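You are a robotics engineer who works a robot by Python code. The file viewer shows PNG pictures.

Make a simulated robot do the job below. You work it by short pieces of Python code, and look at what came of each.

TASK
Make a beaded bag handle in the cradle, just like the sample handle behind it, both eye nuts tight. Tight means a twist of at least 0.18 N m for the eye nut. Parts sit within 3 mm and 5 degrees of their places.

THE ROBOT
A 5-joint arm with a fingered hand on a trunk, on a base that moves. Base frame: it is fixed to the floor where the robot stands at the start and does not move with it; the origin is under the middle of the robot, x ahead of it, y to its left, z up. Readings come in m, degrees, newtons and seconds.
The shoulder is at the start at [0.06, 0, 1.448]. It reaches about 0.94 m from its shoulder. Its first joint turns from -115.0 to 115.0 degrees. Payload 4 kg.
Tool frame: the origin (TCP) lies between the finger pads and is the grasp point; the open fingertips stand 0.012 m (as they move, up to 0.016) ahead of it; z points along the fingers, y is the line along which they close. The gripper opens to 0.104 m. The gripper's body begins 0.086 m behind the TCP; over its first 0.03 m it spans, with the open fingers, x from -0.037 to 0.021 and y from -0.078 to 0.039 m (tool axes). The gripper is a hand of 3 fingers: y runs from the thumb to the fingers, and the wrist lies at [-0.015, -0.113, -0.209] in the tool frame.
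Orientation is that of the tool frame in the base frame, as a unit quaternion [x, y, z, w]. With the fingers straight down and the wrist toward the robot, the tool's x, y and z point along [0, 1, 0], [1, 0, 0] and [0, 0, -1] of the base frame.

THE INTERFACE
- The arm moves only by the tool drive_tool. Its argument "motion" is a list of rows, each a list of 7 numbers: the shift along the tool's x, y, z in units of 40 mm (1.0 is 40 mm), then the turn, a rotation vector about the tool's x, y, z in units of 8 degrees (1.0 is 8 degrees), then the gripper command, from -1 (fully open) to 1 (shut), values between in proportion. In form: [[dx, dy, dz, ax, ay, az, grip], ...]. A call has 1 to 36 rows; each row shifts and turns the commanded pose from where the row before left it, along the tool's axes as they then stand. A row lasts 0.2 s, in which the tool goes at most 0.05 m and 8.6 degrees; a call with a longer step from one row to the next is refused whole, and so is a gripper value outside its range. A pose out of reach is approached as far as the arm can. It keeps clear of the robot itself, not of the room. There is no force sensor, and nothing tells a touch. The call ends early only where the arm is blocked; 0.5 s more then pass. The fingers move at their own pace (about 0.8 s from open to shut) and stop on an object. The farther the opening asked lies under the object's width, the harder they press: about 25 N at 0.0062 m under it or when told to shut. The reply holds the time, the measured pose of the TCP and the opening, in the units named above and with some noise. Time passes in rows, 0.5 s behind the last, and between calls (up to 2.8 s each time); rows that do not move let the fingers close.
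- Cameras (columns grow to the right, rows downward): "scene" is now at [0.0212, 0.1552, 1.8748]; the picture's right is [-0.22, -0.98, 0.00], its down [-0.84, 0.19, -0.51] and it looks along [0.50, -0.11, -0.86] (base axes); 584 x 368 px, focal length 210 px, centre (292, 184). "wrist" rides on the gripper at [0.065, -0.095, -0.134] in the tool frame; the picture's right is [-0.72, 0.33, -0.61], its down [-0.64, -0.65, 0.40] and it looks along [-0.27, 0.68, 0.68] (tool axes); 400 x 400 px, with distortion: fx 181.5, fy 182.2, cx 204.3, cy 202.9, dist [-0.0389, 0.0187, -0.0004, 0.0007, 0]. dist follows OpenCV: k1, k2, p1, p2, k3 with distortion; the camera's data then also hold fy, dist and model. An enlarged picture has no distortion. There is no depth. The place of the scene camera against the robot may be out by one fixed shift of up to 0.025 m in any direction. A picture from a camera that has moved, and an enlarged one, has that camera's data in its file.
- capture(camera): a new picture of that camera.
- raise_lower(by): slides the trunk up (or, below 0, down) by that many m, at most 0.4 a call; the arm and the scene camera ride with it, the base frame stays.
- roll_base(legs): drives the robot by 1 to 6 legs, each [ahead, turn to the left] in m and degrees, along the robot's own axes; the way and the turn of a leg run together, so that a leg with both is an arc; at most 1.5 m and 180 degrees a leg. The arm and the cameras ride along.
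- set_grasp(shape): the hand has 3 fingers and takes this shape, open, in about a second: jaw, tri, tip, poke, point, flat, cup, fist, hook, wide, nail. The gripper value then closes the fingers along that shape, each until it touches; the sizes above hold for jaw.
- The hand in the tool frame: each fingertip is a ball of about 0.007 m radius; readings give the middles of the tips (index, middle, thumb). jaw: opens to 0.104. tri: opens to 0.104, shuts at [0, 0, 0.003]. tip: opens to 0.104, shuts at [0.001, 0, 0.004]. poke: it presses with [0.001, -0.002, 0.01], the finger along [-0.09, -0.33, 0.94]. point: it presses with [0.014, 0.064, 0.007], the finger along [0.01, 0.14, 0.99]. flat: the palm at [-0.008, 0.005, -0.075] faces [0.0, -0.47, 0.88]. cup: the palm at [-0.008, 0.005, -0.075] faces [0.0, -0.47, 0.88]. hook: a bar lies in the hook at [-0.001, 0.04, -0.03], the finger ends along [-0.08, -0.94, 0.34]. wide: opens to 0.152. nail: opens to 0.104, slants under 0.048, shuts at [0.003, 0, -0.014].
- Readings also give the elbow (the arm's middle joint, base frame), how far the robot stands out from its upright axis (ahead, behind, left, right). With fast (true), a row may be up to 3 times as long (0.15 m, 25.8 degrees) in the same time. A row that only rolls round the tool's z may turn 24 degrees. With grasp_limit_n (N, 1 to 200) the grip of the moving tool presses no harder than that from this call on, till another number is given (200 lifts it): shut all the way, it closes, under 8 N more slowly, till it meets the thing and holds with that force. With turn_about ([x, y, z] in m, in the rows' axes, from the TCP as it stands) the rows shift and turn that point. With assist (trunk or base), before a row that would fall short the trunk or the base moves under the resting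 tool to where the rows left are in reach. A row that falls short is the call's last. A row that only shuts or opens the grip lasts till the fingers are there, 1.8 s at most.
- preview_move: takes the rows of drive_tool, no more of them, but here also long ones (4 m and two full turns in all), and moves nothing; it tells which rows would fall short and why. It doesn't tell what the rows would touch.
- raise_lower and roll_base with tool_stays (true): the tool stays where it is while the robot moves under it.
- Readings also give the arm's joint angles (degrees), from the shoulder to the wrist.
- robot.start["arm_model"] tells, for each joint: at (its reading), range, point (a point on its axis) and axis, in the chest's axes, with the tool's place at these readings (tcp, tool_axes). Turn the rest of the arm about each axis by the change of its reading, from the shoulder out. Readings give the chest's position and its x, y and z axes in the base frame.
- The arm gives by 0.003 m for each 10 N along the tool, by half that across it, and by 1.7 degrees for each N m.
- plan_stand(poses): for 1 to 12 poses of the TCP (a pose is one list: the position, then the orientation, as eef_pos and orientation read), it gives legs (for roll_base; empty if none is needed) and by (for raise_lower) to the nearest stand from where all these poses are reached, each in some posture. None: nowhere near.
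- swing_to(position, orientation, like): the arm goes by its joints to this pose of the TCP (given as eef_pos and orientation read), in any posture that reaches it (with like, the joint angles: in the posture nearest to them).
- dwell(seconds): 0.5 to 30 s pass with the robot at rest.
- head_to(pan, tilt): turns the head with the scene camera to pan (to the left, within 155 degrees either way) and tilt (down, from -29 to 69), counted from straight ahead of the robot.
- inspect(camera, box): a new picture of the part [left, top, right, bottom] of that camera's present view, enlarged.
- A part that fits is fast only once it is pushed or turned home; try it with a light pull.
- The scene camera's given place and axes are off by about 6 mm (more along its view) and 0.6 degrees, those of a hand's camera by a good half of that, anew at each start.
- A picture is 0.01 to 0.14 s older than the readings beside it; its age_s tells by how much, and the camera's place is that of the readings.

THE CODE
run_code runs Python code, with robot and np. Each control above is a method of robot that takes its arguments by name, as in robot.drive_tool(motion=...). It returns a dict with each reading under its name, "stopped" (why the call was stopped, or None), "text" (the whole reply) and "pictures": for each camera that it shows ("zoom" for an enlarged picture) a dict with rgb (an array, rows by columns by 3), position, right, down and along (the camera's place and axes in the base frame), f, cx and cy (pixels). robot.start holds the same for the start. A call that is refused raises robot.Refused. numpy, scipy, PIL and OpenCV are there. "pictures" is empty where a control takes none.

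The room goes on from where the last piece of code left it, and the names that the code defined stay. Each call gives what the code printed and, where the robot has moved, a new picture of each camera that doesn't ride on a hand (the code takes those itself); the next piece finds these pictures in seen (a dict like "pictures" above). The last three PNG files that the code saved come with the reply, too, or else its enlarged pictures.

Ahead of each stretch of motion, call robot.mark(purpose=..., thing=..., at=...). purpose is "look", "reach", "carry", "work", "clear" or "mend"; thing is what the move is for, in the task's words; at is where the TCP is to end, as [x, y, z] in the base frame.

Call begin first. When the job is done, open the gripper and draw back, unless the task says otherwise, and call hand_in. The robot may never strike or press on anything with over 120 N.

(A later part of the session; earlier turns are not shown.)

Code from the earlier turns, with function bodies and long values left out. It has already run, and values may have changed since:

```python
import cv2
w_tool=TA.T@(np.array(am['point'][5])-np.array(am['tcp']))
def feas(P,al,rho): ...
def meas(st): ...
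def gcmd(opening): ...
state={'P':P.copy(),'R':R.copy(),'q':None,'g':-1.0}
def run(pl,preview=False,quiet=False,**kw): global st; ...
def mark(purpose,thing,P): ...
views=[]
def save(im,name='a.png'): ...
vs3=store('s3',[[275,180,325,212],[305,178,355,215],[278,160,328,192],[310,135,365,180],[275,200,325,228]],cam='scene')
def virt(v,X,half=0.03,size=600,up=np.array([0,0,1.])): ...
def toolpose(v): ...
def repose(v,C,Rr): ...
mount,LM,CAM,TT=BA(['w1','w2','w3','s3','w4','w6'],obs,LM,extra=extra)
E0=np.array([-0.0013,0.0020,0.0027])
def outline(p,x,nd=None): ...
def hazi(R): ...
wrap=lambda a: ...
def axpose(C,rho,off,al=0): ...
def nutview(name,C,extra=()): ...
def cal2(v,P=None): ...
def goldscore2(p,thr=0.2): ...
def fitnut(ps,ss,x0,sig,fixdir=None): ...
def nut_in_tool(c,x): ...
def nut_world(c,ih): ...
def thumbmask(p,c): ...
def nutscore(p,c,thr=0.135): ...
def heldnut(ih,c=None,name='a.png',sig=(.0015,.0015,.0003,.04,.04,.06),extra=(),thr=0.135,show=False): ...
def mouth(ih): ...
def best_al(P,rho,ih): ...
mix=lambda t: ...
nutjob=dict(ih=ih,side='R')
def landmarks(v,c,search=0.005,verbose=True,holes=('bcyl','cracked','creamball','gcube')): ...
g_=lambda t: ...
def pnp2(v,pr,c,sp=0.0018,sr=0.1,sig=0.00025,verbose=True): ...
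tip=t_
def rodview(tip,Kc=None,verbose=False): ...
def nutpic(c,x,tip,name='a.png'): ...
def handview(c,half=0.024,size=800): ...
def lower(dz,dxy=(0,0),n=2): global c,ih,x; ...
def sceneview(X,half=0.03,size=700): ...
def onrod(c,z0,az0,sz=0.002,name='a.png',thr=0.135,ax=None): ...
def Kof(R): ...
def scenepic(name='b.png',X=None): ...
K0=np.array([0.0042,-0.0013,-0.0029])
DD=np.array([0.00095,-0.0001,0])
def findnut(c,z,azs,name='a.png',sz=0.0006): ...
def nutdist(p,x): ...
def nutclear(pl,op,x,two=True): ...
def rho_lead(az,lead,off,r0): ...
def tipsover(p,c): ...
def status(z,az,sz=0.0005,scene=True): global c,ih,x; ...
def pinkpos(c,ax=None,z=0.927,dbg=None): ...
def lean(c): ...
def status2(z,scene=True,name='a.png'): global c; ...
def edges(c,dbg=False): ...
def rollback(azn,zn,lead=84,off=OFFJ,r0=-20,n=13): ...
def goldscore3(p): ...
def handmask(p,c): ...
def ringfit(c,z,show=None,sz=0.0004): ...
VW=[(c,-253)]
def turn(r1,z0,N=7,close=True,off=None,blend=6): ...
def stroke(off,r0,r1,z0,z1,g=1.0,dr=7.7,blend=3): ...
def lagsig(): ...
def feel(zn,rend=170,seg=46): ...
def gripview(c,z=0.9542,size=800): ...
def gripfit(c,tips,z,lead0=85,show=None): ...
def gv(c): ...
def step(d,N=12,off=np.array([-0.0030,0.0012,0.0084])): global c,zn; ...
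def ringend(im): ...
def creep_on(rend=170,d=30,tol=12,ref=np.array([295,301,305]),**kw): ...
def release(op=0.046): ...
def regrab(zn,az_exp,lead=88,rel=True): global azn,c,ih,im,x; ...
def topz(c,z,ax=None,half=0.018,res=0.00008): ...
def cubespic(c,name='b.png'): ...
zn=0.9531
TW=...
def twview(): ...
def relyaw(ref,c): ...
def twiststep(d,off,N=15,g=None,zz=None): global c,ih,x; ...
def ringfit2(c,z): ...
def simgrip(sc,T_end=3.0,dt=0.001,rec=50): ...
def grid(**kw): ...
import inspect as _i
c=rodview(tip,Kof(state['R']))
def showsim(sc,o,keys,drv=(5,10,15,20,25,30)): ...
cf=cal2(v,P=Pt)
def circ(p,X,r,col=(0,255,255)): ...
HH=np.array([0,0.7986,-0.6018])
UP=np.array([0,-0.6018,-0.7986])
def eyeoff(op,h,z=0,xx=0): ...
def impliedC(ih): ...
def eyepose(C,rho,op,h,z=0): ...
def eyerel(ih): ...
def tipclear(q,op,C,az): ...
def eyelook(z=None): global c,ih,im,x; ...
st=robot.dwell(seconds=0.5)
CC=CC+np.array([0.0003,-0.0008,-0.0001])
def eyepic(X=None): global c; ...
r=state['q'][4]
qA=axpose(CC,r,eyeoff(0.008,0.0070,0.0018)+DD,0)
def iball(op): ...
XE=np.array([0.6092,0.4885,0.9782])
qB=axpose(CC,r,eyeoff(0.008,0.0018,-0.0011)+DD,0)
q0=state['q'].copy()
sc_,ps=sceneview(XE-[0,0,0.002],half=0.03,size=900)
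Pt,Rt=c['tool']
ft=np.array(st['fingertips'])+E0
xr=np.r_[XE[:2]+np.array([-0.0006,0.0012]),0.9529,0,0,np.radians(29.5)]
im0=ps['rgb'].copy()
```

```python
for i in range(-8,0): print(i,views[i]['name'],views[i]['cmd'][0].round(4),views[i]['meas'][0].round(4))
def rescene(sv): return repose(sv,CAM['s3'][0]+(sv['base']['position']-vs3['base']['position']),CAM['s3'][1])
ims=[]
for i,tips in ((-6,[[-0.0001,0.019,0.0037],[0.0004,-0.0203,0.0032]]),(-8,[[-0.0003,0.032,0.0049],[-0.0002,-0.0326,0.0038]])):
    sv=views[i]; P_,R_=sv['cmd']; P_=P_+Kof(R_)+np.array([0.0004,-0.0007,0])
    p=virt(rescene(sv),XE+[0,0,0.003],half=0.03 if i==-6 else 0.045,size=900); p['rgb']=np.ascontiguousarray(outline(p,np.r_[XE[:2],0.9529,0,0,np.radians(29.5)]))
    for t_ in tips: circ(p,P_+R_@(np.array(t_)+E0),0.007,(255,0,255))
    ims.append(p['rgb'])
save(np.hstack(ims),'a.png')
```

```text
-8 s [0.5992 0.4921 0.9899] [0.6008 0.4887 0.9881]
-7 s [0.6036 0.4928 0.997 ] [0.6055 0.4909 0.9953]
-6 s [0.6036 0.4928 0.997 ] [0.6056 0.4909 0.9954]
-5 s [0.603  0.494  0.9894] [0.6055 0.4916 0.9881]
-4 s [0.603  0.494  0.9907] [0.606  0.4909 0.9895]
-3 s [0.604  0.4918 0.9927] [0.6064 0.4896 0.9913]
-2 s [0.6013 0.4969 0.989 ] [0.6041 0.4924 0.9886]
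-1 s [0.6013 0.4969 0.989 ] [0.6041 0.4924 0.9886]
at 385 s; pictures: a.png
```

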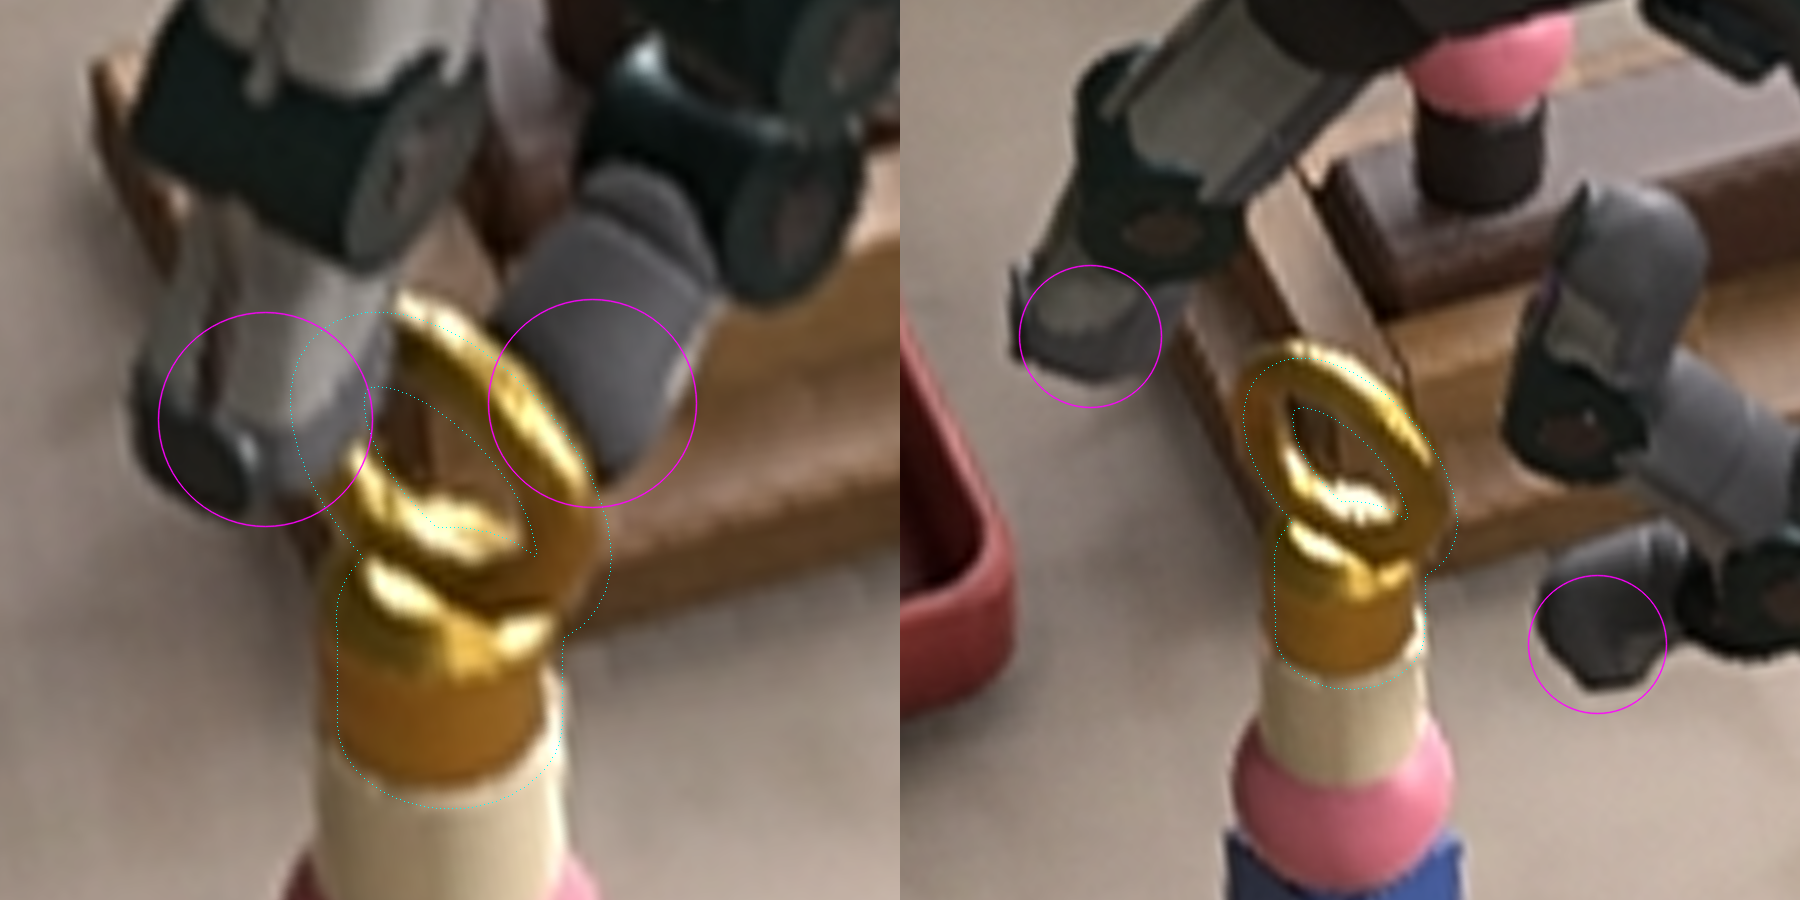

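```python
src=_i.getsource(simgrip).replace("def simgrip(","def simgrip2(").replace("so=np.array([[[0,0,0],[0,3,-4],[0,6,-8],[0,9,-12]]]*2+[[[0,0,0],[0,-4,-4],[0,-8,-8],[0,-12,-12]]],float); sr=np.array([[6.8,6.8,6.8,7.6]]*2+[[7.4,7.4,7.6,8.3]])",
 "so=np.array([[[0,0,0],[0,1.5,-3.2],[0,3,-6.4],[0,5.2,-11]]]*2+[[[0,0,0],[0,-1.7,-3.6],[0,-3.4,-7.2],[0,-5.6,-12]]],float); sr=np.array([[7,7,7,7.2]]*2+[[7.4,7.4,7.6,8.0]])").replace("x0[:,0]=[6.2,0,3.7]; x0[:,1]=[-10.9,0,3.7]; x0[:,2]=[0,0,2.8]","x0[:,0]=[6.2,0,3.0]; x0[:,1]=[-10.9,0,3.7]; x0[:,2]=[0,0,2.0]")
exec(src)
S_=[]
for yy in (7.3,9,10.5):
  for hh in (0,2,4):
    for N_,kx in ((0,2),(0,5),(25,2),(25,5)):
        o_=np.array([0.2,yy,3.0])-hh*HH+0.8*UP; S_.append((yy,hh,N_,kx,*o_))
S_=np.array(S_); n_=len(S_); sc=dict(N=S_[:,2],jaw=np.zeros(n_),lead=np.full(n_,85.),ox=S_[:,4],oy=S_[:,5],oz=S_[:,6],mu=np.full(n_,0.7),kx=S_[:,3],ky=S_[:,3],h=S_[:,1],y=S_[:,0],ymin=np.where(S_[:,2]>0,7.2,S_[:,0]),drive=np.full(n_,70.),y0=S_[:,0],t0=np.full(n_,0.3))
src=src.replace("np.maximum(yaim-25*dt,np.maximum(ymin[:,None],4))","yaim"); exec(src)
o=simgrip2(sc,3.0); showsim(sc,o,['y','h','N','kx'],drv=(10,20,30,40,50,60,70))
```

```text
y=7.3 h=0 N=0 kx=2 | T0 0.00 T [0.   0.   0.02 0.06 0.1  0.14 0.2 ] end 0.20 pk 0.20 ring [0.2 6.8 2.4] [-0.2  6.7  2.5] sh 0.4
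y=7.3 h=0 N=0 kx=5 | T0 0.00 T [0.   0.   0.04 0.11 0.2  0.31 0.43] end 0.45 pk 0.45 ring [0.2 6.8 2.4] [-0.2  6.6  2.6] sh 0.6
y=7.3 h=0 N=25 kx=2 | T0 0.00 T [0.   0.   0.03 0.13 0.16 0.17 0.19] end 0.19 pk 0.19 ring [0.2 6.8 2.4] [-0.1  7.6  1.9] sh 0.9
y=7.3 h=0 N=25 kx=5 | T0 0.00 T [0.   0.   0.06 0.17 0.25 0.34 0.43] end 0.44 pk 0.44 ring [0.2 6.8 2.4] [-0.1  7.2  2.2] sh 0.5
y=7.3 h=2 N=0 kx=2 | T0 0.00 T [0.   0.01 0.03 0.07 0.11 0.15 0.2 ] end 0.20 pk 0.20 ring [0.3 6.1 3. ] [0.1 5.7 3.3] sh 1.3
y=7.3 h=2 N=0 kx=5 | T0 0.00 T [0.   0.02 0.06 0.14 0.22 0.33 0.44] end 0.45 pk 0.46 ring [0.3 6.2 2.9] [0.1 5.7 3.3] sh 1.4
y=7.3 h=2 N=25 kx=2 | T0 0.00 T [0.   0.01 0.05 0.1  0.14 0.16 0.19] end 0.19 pk 0.19 ring [0.3 6.1 3. ] [0.2 6.9 2.4] sh 2.0
y=7.3 h=2 N=25 kx=5 | T0 0.00 T [0.   0.02 0.08 0.17 0.25 0.34 0.43] end 0.44 pk 0.44 ring [0.3 6.2 2.9] [0.2 6.6 2.7] sh 1.6
y=7.3 h=4 N=0 kx=2 | T0 0.00 T [0.   0.01 0.03 0.07 0.11 0.15 0.2 ] end 0.20 pk 0.20 ring [0.4 5.9 3.2] [0.2 5.4 3.6] sh 3.0
y=7.3 h=4 N=0 kx=5 | T0 0.00 T [0.   0.02 0.06 0.14 0.23 0.33 0.44] end 0.46 pk 0.46 ring [0.4 6.1 3. ] [0.2 5.4 3.5] sh 3.2
y=7.3 h=4 N=25 kx=2 | T0 0.00 T [0.   0.02 0.05 0.1  0.13 0.16 0.19] end 0.19 pk 0.19 ring [0.4 5.9 3.2] [0.2 6.7 2.6] sh 3.8
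y=7.3 h=4 N=25 kx=5 | T0 0.00 T [0.   0.03 0.09 0.17 0.25 0.34 0.43] end 0.44 pk 0.44 ring [0.4 6.1 3. ] [0.3 6.4 2.9] sh 3.4
y=9 h=0 N=0 kx=2 | T0 0.00 T [0.   0.   0.   0.03 0.06 0.1  0.12] end 0.06 pk 0.12 ring [0.2 8.5 2.4] [-4.6  8.5  2.6] sh 4.8
y=9 h=0 N=0 kx=5 | T0 0.00 T [0.   0.   0.01 0.04 0.12 0.2  0.17] end 0.01 pk 0.22 ring [0.2 8.5 2.4] [-6.7  9.6  1.7] sh 7.0
y=9 h=0 N=25 kx=2 | T0 0.00 T [0.   0.   0.   0.03 0.15 0.18 0.17] end 0.14 pk 0.18 ring [0.2 8.5 2.4] [-1.2  9.4  2. ] sh 1.7
y=9 h=0 N=25 kx=5 | T0 0.00 T [0.   0.   0.01 0.06 0.19 0.28 0.37] end 0.38 pk 0.38 ring [0.2 8.5 2.4] [-1.2  8.5  2.5] sh 1.8
y=9 h=2 N=0 kx=2 | T0 0.00 T [0.   0.   0.01 0.04 0.08 0.13 0.18] end 0.18 pk 0.18 ring [0.2 6.9 3.6] [-0.7  6.7  3.8] sh 1.0
y=9 h=2 N=0 kx=5 | T0 0.00 T [0.   0.   0.01 0.08 0.17 0.28 0.39] end 0.40 pk 0.41 ring [0.2 6.9 3.6] [-0.8  6.6  3.9] sh 1.1
y=9 h=2 N=25 kx=2 | T0 0.00 T [0.   0.   0.01 0.08 0.16 0.17 0.17] end 0.17 pk 0.17 ring [0.2 6.9 3.6] [-0.6  8.7  2.6] sh 2.2
y=9 h=2 N=25 kx=5 | T0 0.00 T [0.   0.   0.01 0.12 0.22 0.3  0.39] end 0.40 pk 0.40 ring [0.2 6.9 3.6] [-0.6  7.8  3.1] sh 1.3
y=9 h=4 N=0 kx=2 | T0 0.00 T [0.   0.   0.02 0.06 0.1  0.14 0.19] end 0.19 pk 0.19 ring [0.2 5.4 4.8] [-0.2  5.3  4.9] sh 0.6
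y=9 h=4 N=0 kx=5 | T0 0.00 T [0.   0.01 0.04 0.12 0.21 0.31 0.42] end 0.43 pk 0.44 ring [0.2 5.4 4.8] [-0.2  5.1  5.1] sh 0.6
y=9 h=4 N=25 kx=2 | T0 0.00 T [0.   0.   0.04 0.1  0.12 0.14 0.17] end 0.18 pk 0.18 ring [0.2 5.4 4.8] [-0.1  7.5  3.4] sh 2.6
y=9 h=4 N=25 kx=5 | T0 0.00 T [0.   0.01 0.07 0.16 0.23 0.31 0.4 ] end 0.41 pk 0.41 ring [0.2 5.4 4.8] [-0.1  6.8  3.9] sh 1.8
y=10.5 h=0 N=0 kx=2 | T0 0.00 T [0.   0.   0.   0.01 0.01 0.02 0.02] end 0.01 pk 0.02 ring [ 0.2 10.   2.4] [-6.   8.7  3.4] sh 6.4
y=10.5 h=0 N=0 kx=5 | T0 0.00 T [0.   0.   0.01 0.01 0.01 0.03 0.02] end 0.00 pk 0.03 ring [ 0.2 10.   2.4] [-6.2  8.7  3.4] sh 6.6
y=10.5 h=0 N=25 kx=2 | T0 0.00 T [0.   0.   0.   0.01 0.01 0.04 0.1 ] end 0.06 pk 0.10 ring [ 0.2 10.   2.4] [-3.9 10.5  2.4] sh 4.2
y=10.5 h=0 N=25 kx=5 | T0 0.00 T [0.   0.   0.01 0.01 0.01 0.11 0.23] end 0.22 pk 0.23 ring [ 0.2 10.   2.4] [-3.5 10.1  2.6] sh 3.9
y=10.5 h=2 N=0 kx=2 | T0 0.00 T [0.   0.   0.   0.01 0.03 0.06 0.05] end 0.01 pk 0.06 ring [0.2 8.4 3.6] [-5.9  8.1  3.9] sh 6.1
y=10.5 h=2 N=0 kx=5 | T0 0.00 T [0.   0.   0.01 0.01 0.06 0.1  0.04] end 0.01 pk 0.10 ring [0.2 8.4 3.6] [-6.2  8.5  3.6] sh 6.4
y=10.5 h=2 N=25 kx=2 | T0 0.00 T [0.   0.   0.   0.01 0.05 0.13 0.13] end 0.11 pk 0.14 ring [0.2 8.4 3.6] [-2.2 10.1  2.8] sh 3.0
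y=10.5 h=2 N=25 kx=5 | T0 0.00 T [0.   0.   0.01 0.01 0.1  0.21 0.3 ] end 0.31 pk 0.31 ring [0.2 8.4 3.6] [-2.1  9.   3.4] sh 2.4
y=10.5 h=4 N=0 kx=2 | T0 0.00 T [0.   0.   0.   0.03 0.06 0.09 0.1 ] end 0.03 pk 0.11 ring [0.2 6.8 4.8] [-5.3  7.2  4.7] sh 5.5
y=10.5 h=4 N=0 kx=5 | T0 0.00 T [0.   0.   0.   0.05 0.12 0.18 0.13] end 0.01 pk 0.19 ring [0.2 6.8 4.8] [-6.3  8.   4. ] sh 6.6
y=10.5 h=4 N=25 kx=2 | T0 0.00 T [0.   0.   0.   0.04 0.1  0.14 0.15] end 0.14 pk 0.15 ring [0.2 6.8 4.8] [-1.3  9.5  3.3] sh 3.4
y=10.5 h=4 N=25 kx=5 | T0 0.00 T [0.   0.   0.   0.06 0.17 0.25 0.34] end 0.35 pk 0.35 ring [0.2 6.8 4.8] [-1.2  8.   4.1] sh 2.0
at 385 s; pictures: none, as the robot has not moved
```

```python
E1=0.8*E0
def eyepic(X=None):
    global c
    c=rodview(tip,Kof(state['R'])); X=XE if X is None else X
    Pt,Rt=c['tool']; ft=np.array(st['fingertips'])+E0+E1; p=virt(c,X-[0,0,0.003],half=0.028,size=800); p['rgb']=np.ascontiguousarray(p['rgb'])
    for k in (0,2): circ(p,Pt+Rt@ft[k],0.007,(255,0,255))
    sc_,ps=sceneview(X-[0,0,0.005],half=0.035,size=800); save(np.hstack([p['rgb'],ps['rgb']]),'a.png')
    d=ft[0]-Rt.T@(X-Pt); print('tips',st['fingertips'],st['opening'],'index rel. nominal eye',(np.array([d[0],d@HH,d@UP])*1000).round(1),'lean',(lean(c)*1000).round(1))
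q=state['q'].copy(); q[2]+=0.0029; q[0]+=0.0003
mark('reach','right eye nut',q[:3]); run([(q,gcmd(0.008)),(q,gcmd(0.0135)),(q,gcmd(0.0135))],grasp_limit_n=2); eyepic()
```

```text
t 386.5 rows 3 stopped None P [0.6041 0.4933 0.9917] err mm [ 2.5061 -3.6136 -0.1529] ang [0.12 0.27 0.08] open 0.0139
pnp [-0.12 -0.29 -0.07] [-0.017  0.    -0.084] res [0.1 1.4 0.1 1.4 0.6 1.5]
tips [[0.0, 0.014, 0.0041], [-0.0093, -0.0034, -0.0485], [0.0001, -0.014, 0.0027]] 0.0139 index rel. nominal eye [-1.2  4.3 -3. ] lean [-1.5 -0.8]
at 386 s; pictures: scene, a.png
```

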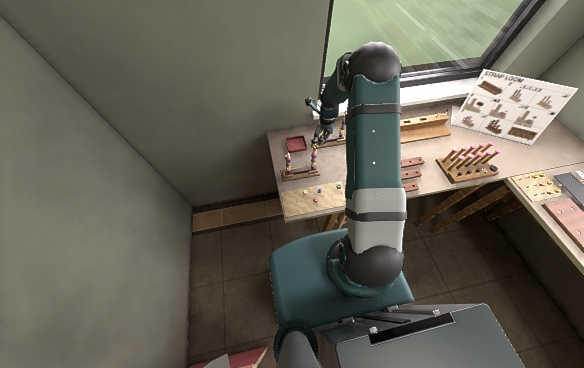

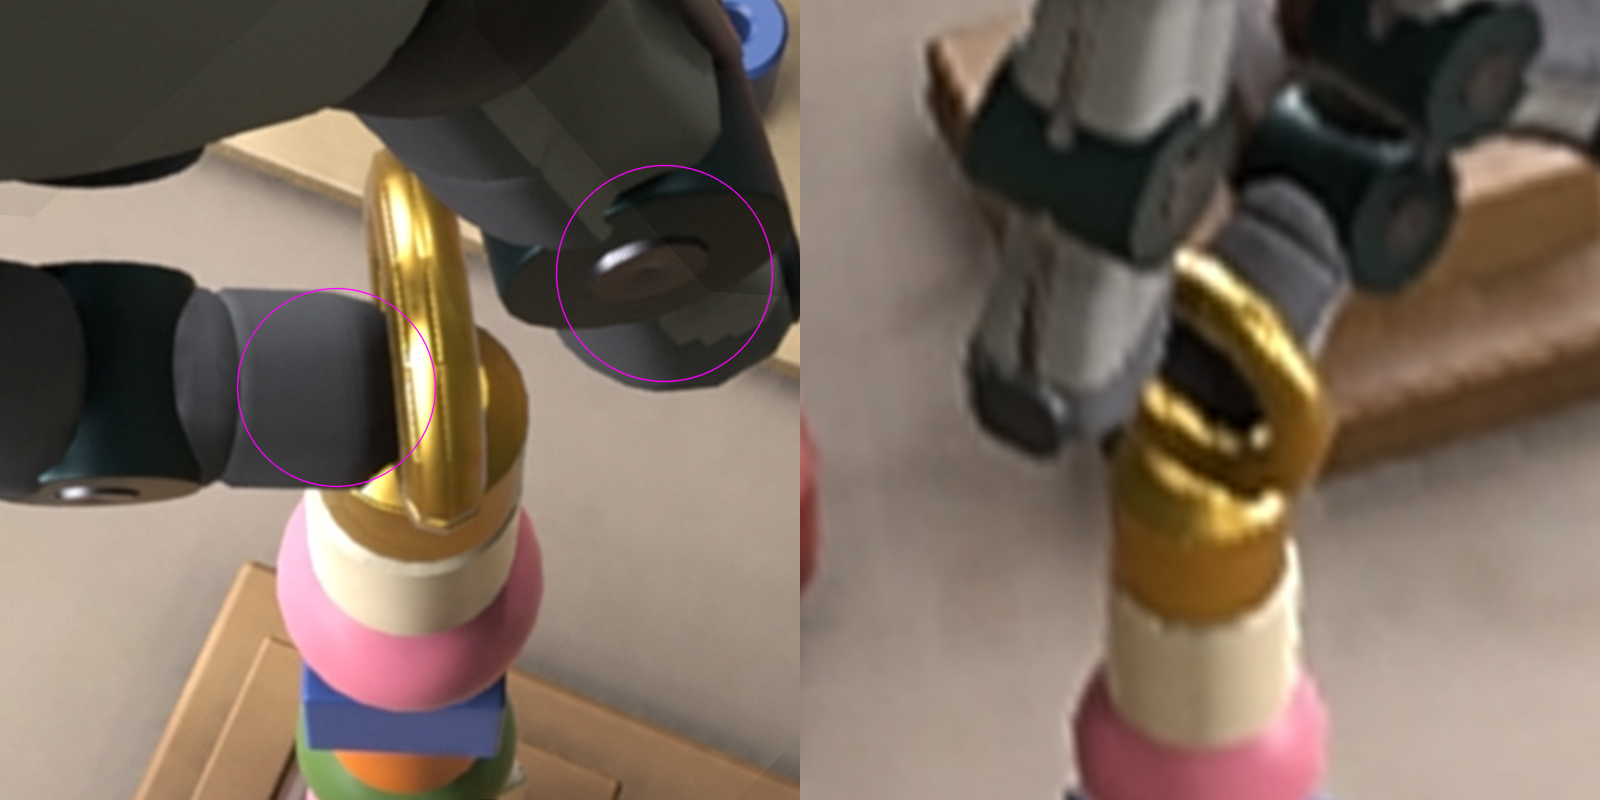

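```python
q=state['q'].copy(); q[2]+=0.0024; q[:2]+=0.0008*state['R'][:2,0]
mark('reach','right eye nut',q[:3]); run([(q,state['g']),(q,state['g'])],grasp_limit_n=2); eyepic()
```

```text
t 387.0 rows 2 stopped None P [0.6028 0.4942 0.993 ] err mm [ 0.4837 -3.1078 -1.2529] ang [0.07 0.37 0.07] open 0.0108
pnp [ 0.04 -0.35 -0.34] [-0.02  -0.043 -0.054] res [0.2 1.4 0.2 1.2 0.7 1.4]
tips [[-0.0001, 0.0139, 0.0048], [-0.0084, -0.0048, -0.0469], [0.0001, -0.014, 0.0027]] 0.0108 index rel. nominal eye [-0.8  3.7 -1.8] lean [-1.2 -1.1]
at 387 s; pictures: scene, a.png
```

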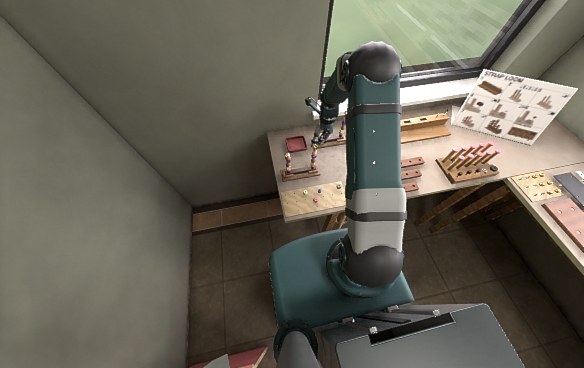

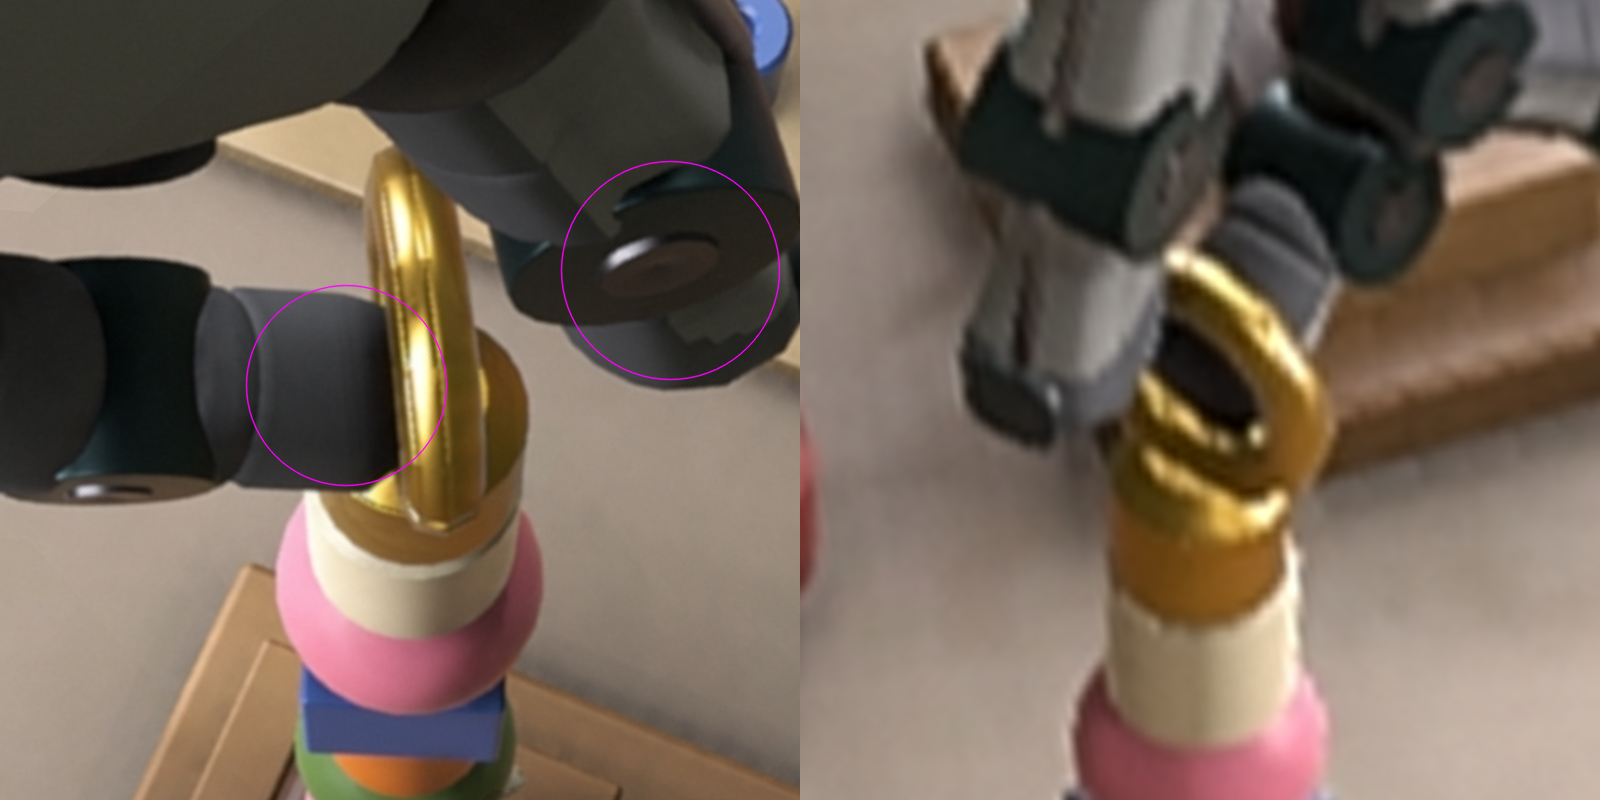

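```python
q=state['q'].copy(); q[2]+=0.0016
mark('reach','right eye nut',q[:3]); run([(q,state['g']),(q,state['g'])],grasp_limit_n=2); eyepic()
```

```text
t 387.5 rows 2 stopped None P [0.6037 0.4936 0.9941] err mm [ 1.4167 -3.7239 -1.7529] ang [0.07 0.37 0.07] open 0.0133
pnp [-0.1  -0.14 -0.1 ] [-0.006 -0.008 -0.055] res [0.1 1.4 0.1 1.2 0.7 1.4]
tips [[-0.0007, 0.0127, 0.0038], [-0.0084, -0.0048, -0.0469], [0.0001, -0.014, 0.0027]] 0.0133 index rel. nominal eye [-1.3  3.2  1.5] lean [ 1.5 -1.1]
at 388 s; pictures: scene, a.png
```

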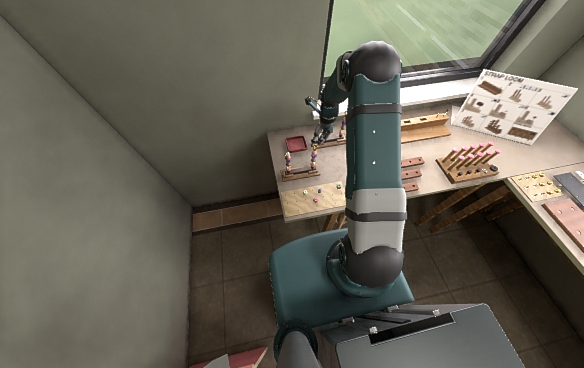

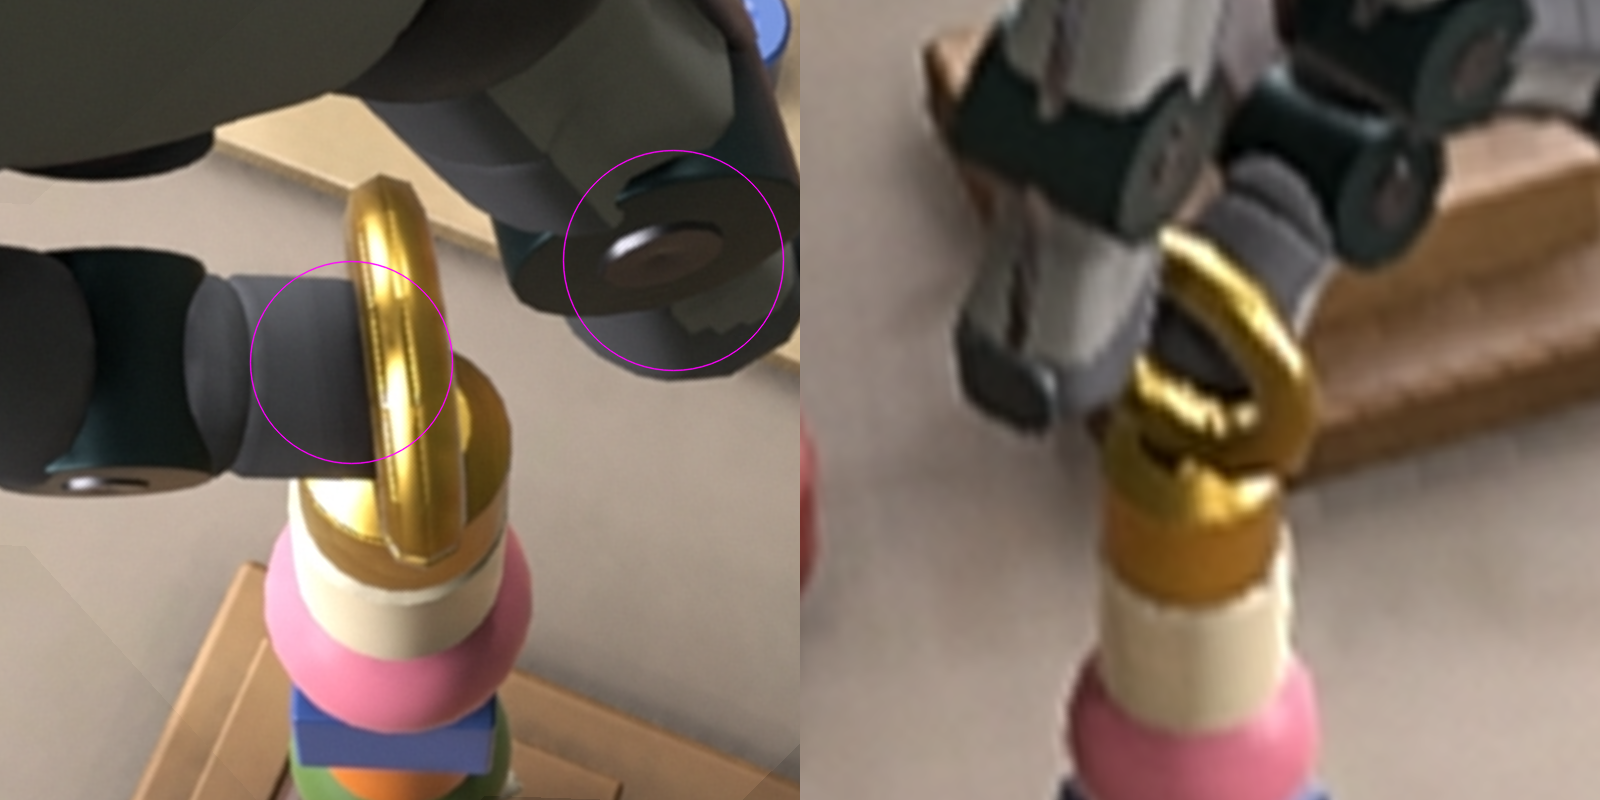

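```python
hd=state['R']@HH; q=state['q'].copy(); D=lambda h_,z_:np.r_[hd[:2]*h_,z_,0,0]/1000
pl=[(q+D(2.2,-1.0),state['g']),(q+D(2.2,-2.5),1.0),(q+D(2.0,-4.0),1.0),(q+D(1.6,-5.3),1.0),(q+D(1.6,-5.35),1.0)]
mark('reach','right eye nut',pl[-1][0][:3]); run(pl,grasp_limit_n=4); eyepic()
```

```text
t 389.1 rows 5 stopped None P [0.6047 0.4932 0.9895] err mm [ 1.7084 -2.6352 -1.0029] ang [0.07 0.37 0.21] open 0.0003
pnp [-0.3   0.22 -0.12] [ 0.019 -0.006 -0.038] res [0.1 1.4 0.2 1.2 0.5 1.3]
tips [[0.0009, 0.0066, 0.004], [-0.0083, -0.004, -0.0518], [-0.0002, -0.0064, 0.0021]] 0.0003 index rel. nominal eye [ 0.6 -0.8 -0.2] lean [ 3.  -1.2]
at 389 s; pictures: scene, a.png
```

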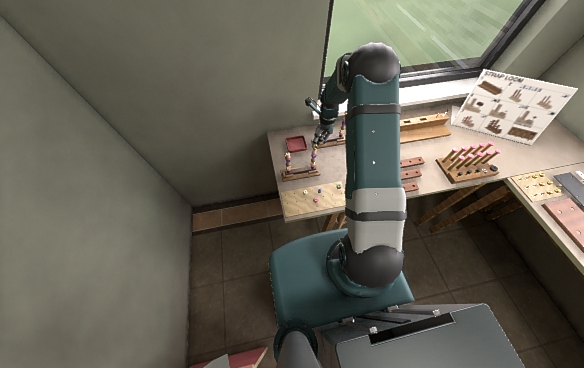

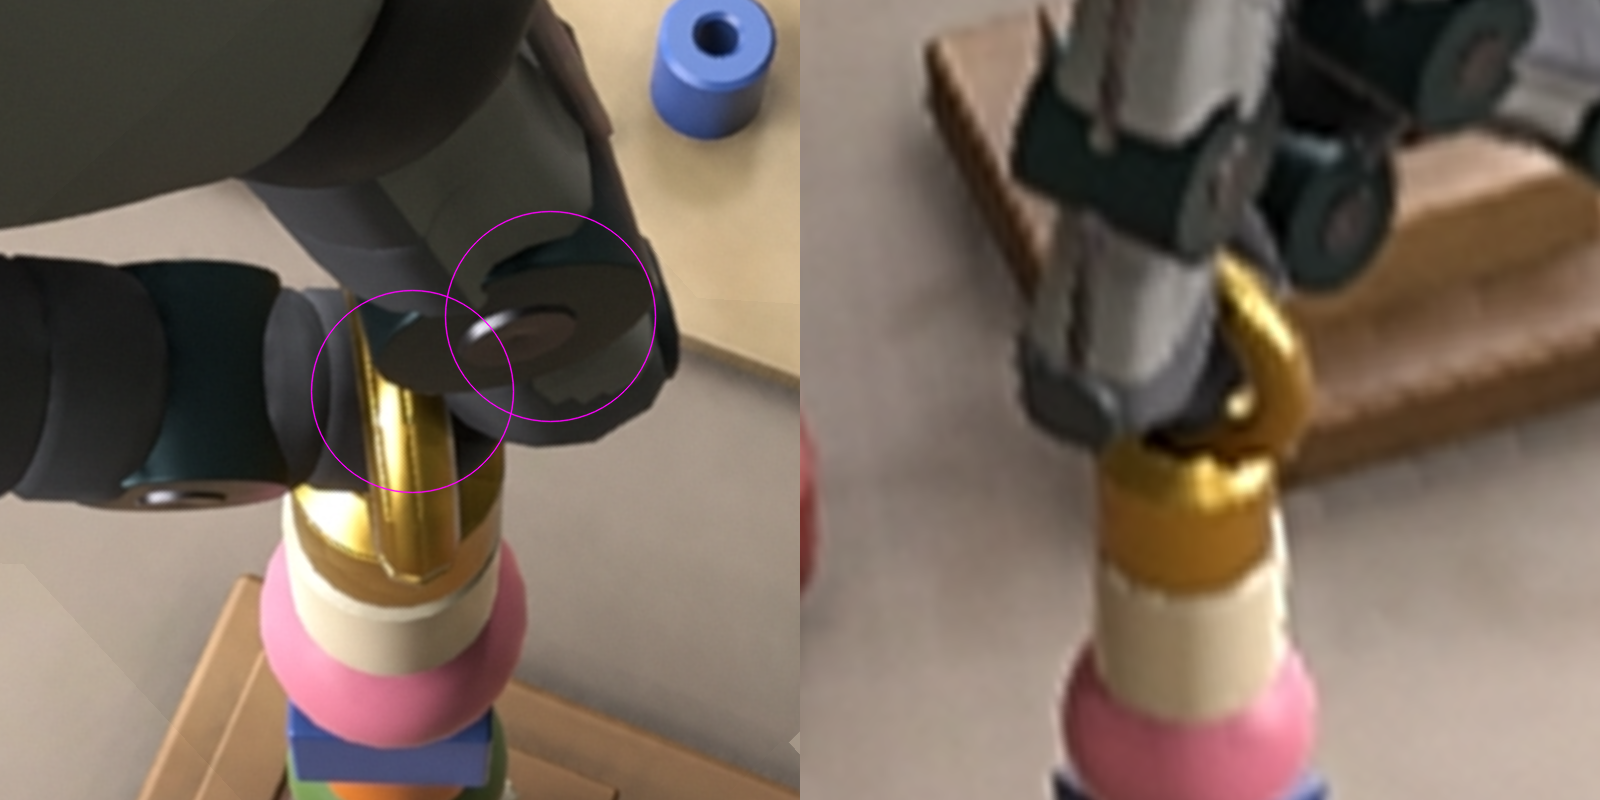

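```python
print(state['q'],'off from CC',(state['R'].T@(CC-state['P'])*1000).round(1))
offE=np.array(st['fingertips'][0])+E1-np.array([0.0006,0,0])+0.0008*HH+0.0002*UP+DD; print('off est',(offE*1000).round(1))
EY={'off':offE,'C':state['P']+state['R']@offE,'q0':state['q'].copy()}
def eyeturn(d,dr=7.7,N=200,dz=0):
    r0=state['q'][4]; n=int(np.ceil(abs(d)/dr)); off=EY['off']; pl=[]
    W=lambda r:(lambda qq:qq[:3]+feas(qq[:3],0,r)@w_tool)(axpose(EY['C'],r,off,0))
    def pose(r):
        t=W(r+np.sign(d))-W(r); t/=np.linalg.norm(t); return axpose(EY['C'],r,off,0)+np.array([0.0003*np.tanh(3*t[0]),0.0007*np.tanh(3*t[1]),dz,0,0])
    pl=[(pose(r0+d*i/n),1.0) for i in range(1,n+1)]
    mark('work',('right' if nutjob['side']=='R' else 'left')+' eye nut',pl[-1][0][:3]); run(pl,grasp_limit_n=N)
eyeturn(22); eyepic(); T0=twview(); a0=hazi(T0['tool'][1])-hazi(state['R']); print('a0',a0,st['joint angles'] if 'joint angles' in st else [k for k in st])
```

```text
[ 0.603   0.4959  0.9905  0.     53.7974] off from CC [0.2 8.3 5.6]
off est [0.2 8.6 5.5]
t 390.2 rows 3 stopped None P [0.6073 0.4938 0.9884] err mm [ 3.2828 -3.0801 -2.1029] ang [-0.08  0.08  0.11] open 0.0
pnp [ 0.33  0.15 -0.13] [ 0.005 -0.003 -0.034] res [1.2 0.8 0.5 0.8 1.1 0.8 0.3 0.5]
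tips [[0.002, 0.0031, 0.0031], [-0.0093, -0.0024, -0.0579], [-0.0011, -0.0032, 0.0013]] 0.0 index rel. nominal eye [ 2.5 -3.3  2.3] lean [ 4.9 -3.6]
a0 0.19468104201637004 [10.6, 47.8, 0.0, 93.6, 0.0, 38.7, 75.5]
at 390 s; pictures: scene, a.png
```

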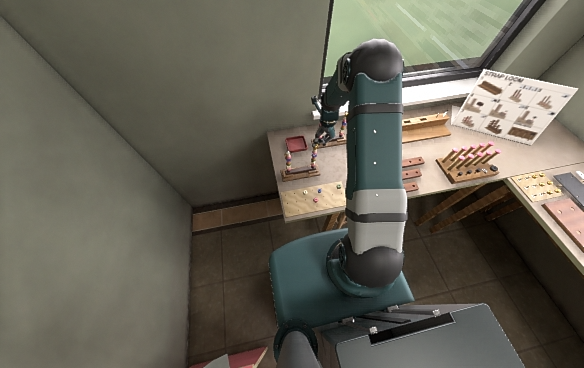

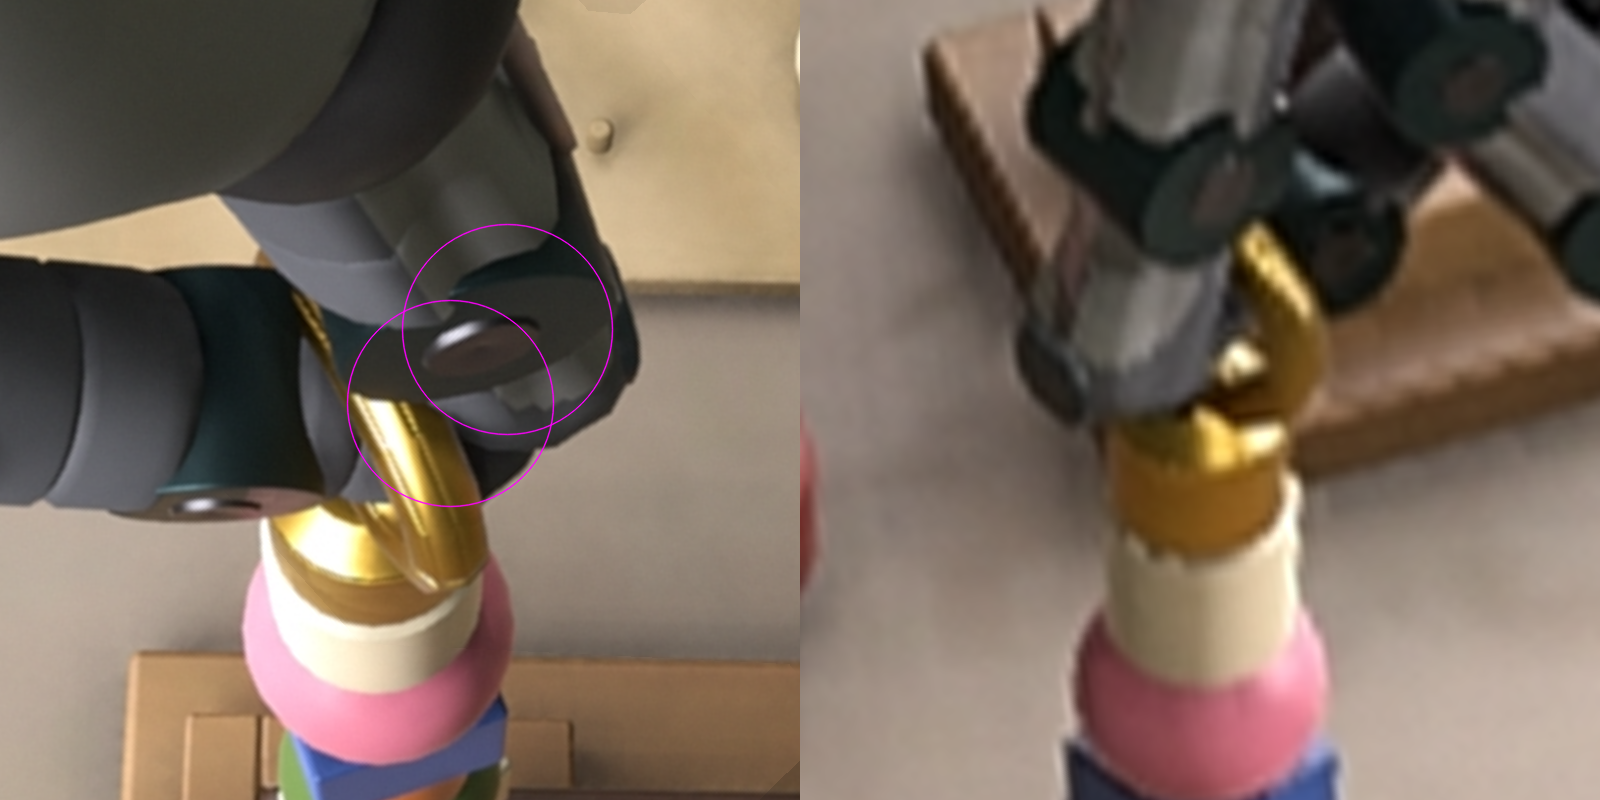

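```python
sc_,ps=sceneview(np.r_[0.61,0.55,0.89],half=0.13,size=900)
ref=virt(rescene(views[-8-6]) if False else sc_,np.r_[0.61,0.55,0.89],half=0.13,size=900)
x,ih,im,pB,sB=ringfit2(c,zn)
save(np.hstack([cv2.resize(im,(900,900)),ps['rgb']]),'a.png')
```

```text
nut [ 0.02  0.82 -0.92] az 0.2 lead 94.4 q 0.1 ring in tool [-2.   6.7  6.5]
at 390 s; pictures: a.png
```

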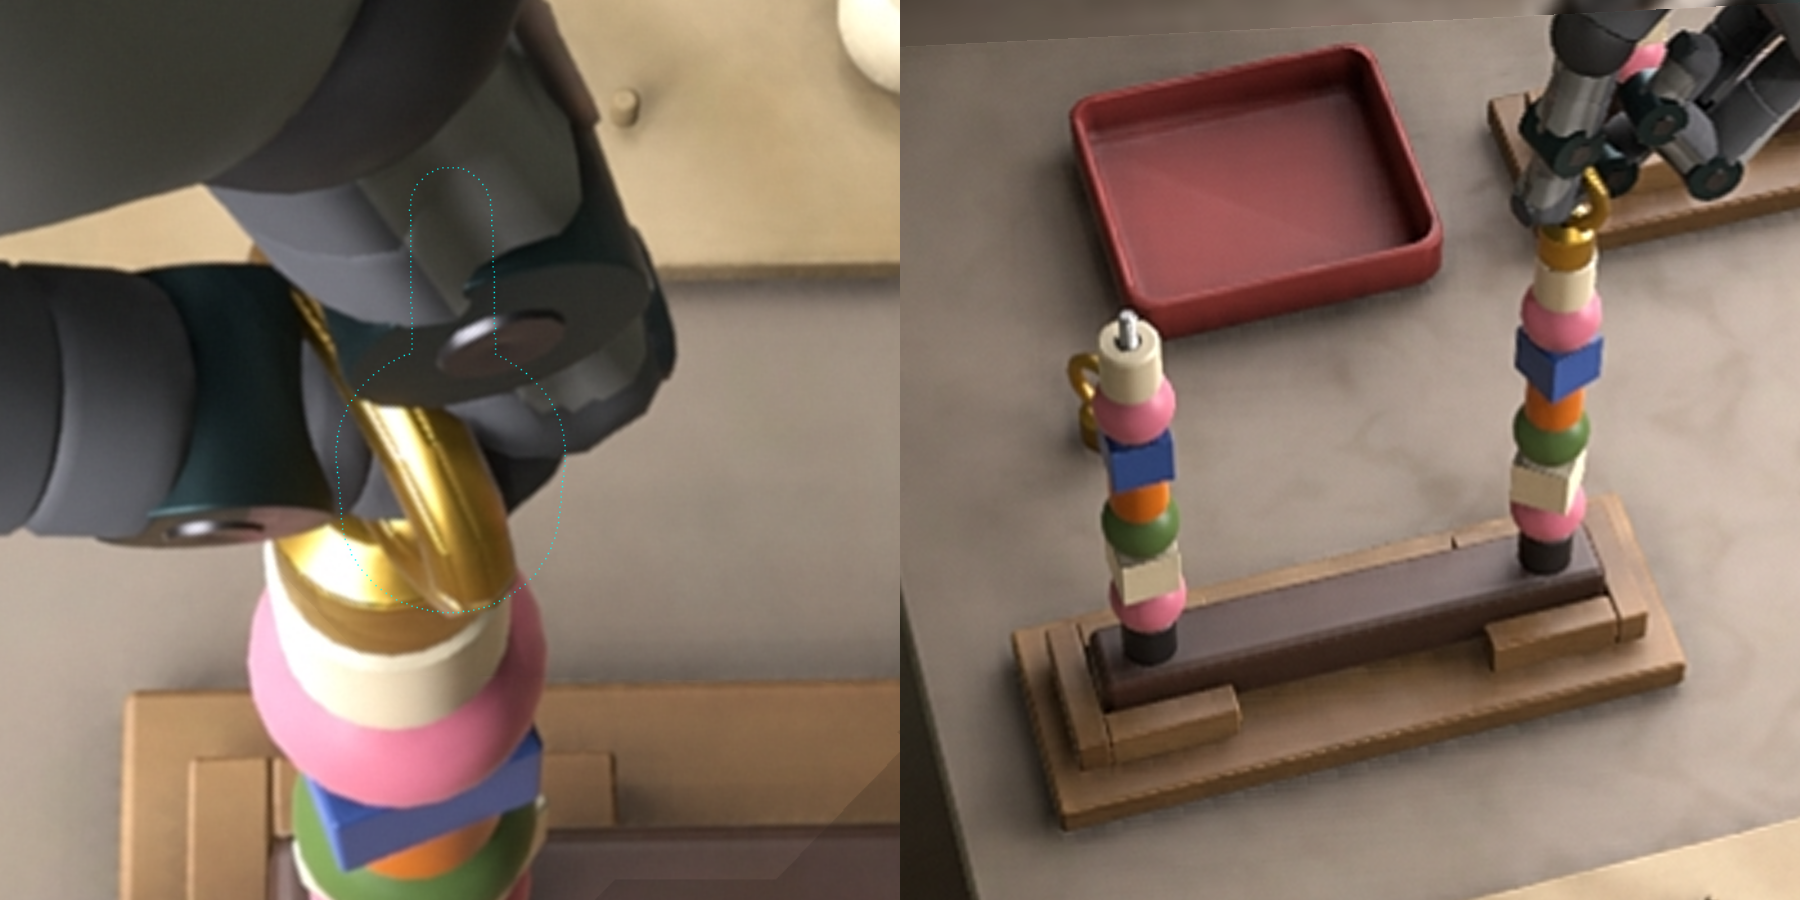

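```python
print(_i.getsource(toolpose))
for cA,cB in VW:
    print([(round(hazi(w['cmd'][1]),1),round(hazi(w['tool'][1])-hazi(w['cmd'][1]),3),w.get('npnp')) for w in (cA,cB)])
print(len(TW),T0.get('npnp'),hazi(c['tool'][1])-hazi(state['R']))
```

```text
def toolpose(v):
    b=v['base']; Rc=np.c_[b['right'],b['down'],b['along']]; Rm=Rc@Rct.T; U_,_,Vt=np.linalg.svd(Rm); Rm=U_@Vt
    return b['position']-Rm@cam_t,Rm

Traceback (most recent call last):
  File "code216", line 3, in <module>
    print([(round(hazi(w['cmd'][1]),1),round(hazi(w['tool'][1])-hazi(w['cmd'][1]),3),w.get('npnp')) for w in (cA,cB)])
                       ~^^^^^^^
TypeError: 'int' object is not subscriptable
at 390 s; pictures: none, as the robot has not moved
```

```python
for pr_ in VW:
    print([(round(hazi(w['cmd'][1]),1),round(wrap(hazi(w['tool'][1])-hazi(w['cmd'][1])),3),w.get('npnp')) for w in pr_ if isinstance(w,dict)])
print(len(TW),T0.get('npnp'),hazi(c['tool'][1])-hazi(state['R']))
print('cf (rho 108, free, before pnp)',hazi(cf['tool'][1])-hazi(cf['cmd'][1]))
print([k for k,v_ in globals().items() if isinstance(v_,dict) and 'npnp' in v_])
```

```text
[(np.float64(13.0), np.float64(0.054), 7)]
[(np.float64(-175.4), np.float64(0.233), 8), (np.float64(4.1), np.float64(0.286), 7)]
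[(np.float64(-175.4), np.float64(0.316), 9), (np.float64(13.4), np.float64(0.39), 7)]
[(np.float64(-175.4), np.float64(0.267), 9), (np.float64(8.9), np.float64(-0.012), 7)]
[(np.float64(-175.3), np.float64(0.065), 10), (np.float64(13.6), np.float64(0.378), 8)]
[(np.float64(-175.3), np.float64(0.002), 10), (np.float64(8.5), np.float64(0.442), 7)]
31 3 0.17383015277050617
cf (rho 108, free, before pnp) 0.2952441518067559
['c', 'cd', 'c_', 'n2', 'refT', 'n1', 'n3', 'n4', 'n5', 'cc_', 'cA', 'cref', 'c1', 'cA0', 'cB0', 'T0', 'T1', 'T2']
at 390 s; pictures: none, as the robot has not moved
```

```python
EY['off']=EY['off']+state['R'].T@np.array([0.0027,-0.0023,0.0008]); print(EY['off']*1000)
TWL=[]
def eyestat():
    eyepic(); T=twview(); a=wrap(hazi(T['tool'][1])-hazi(state['R'])); b=wrap(hazi(c['tool'][1])-hazi(state['R'])); m=wrap(hazi(meas(st)[1])-hazi(state['R']))
    TWL.append((state['q'][4],a,b,m)); print('rho %.1f cmd az %.1f twist cam %.2f %.2f (n %s %s) meas %.2f roll joint %.2f'%(state['q'][4],hazi(state['R']),a,b,T.get('npnp'),c.get('npnp'),m,st['joint angles'][6]-state['q'][4]))
eyeturn(15); eyestat()
```

```text
[ 2.7232 10.1359  3.3737]
t 391.7 rows 2 stopped None P [0.6051 0.4975 0.9881] err mm [ 2.2741 -2.3769 -1.6029] ang [0.07 0.13 0.13] open 0.0
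pnp [ 0.06  0.16 -0.34] [ 0.001 -0.016 -0.023] res [0.1 1.  1.1 0.4 1.5 1.6 0.2]
tips [[0.003, -0.0007, 0.0023], [-0.0073, -0.0031, -0.0594], [-0.0039, -0.0007, 0.0009]] 0.0 index rel. nominal eye [ 0.4 -8.8  4.4] lean [ 1.1 -1.4]
rho 90.8 cmd az -99.9 twist cam 0.16 0.12 (n 3 3) meas 0.02 roll joint -0.40
at 392 s; pictures: scene, a.png
```

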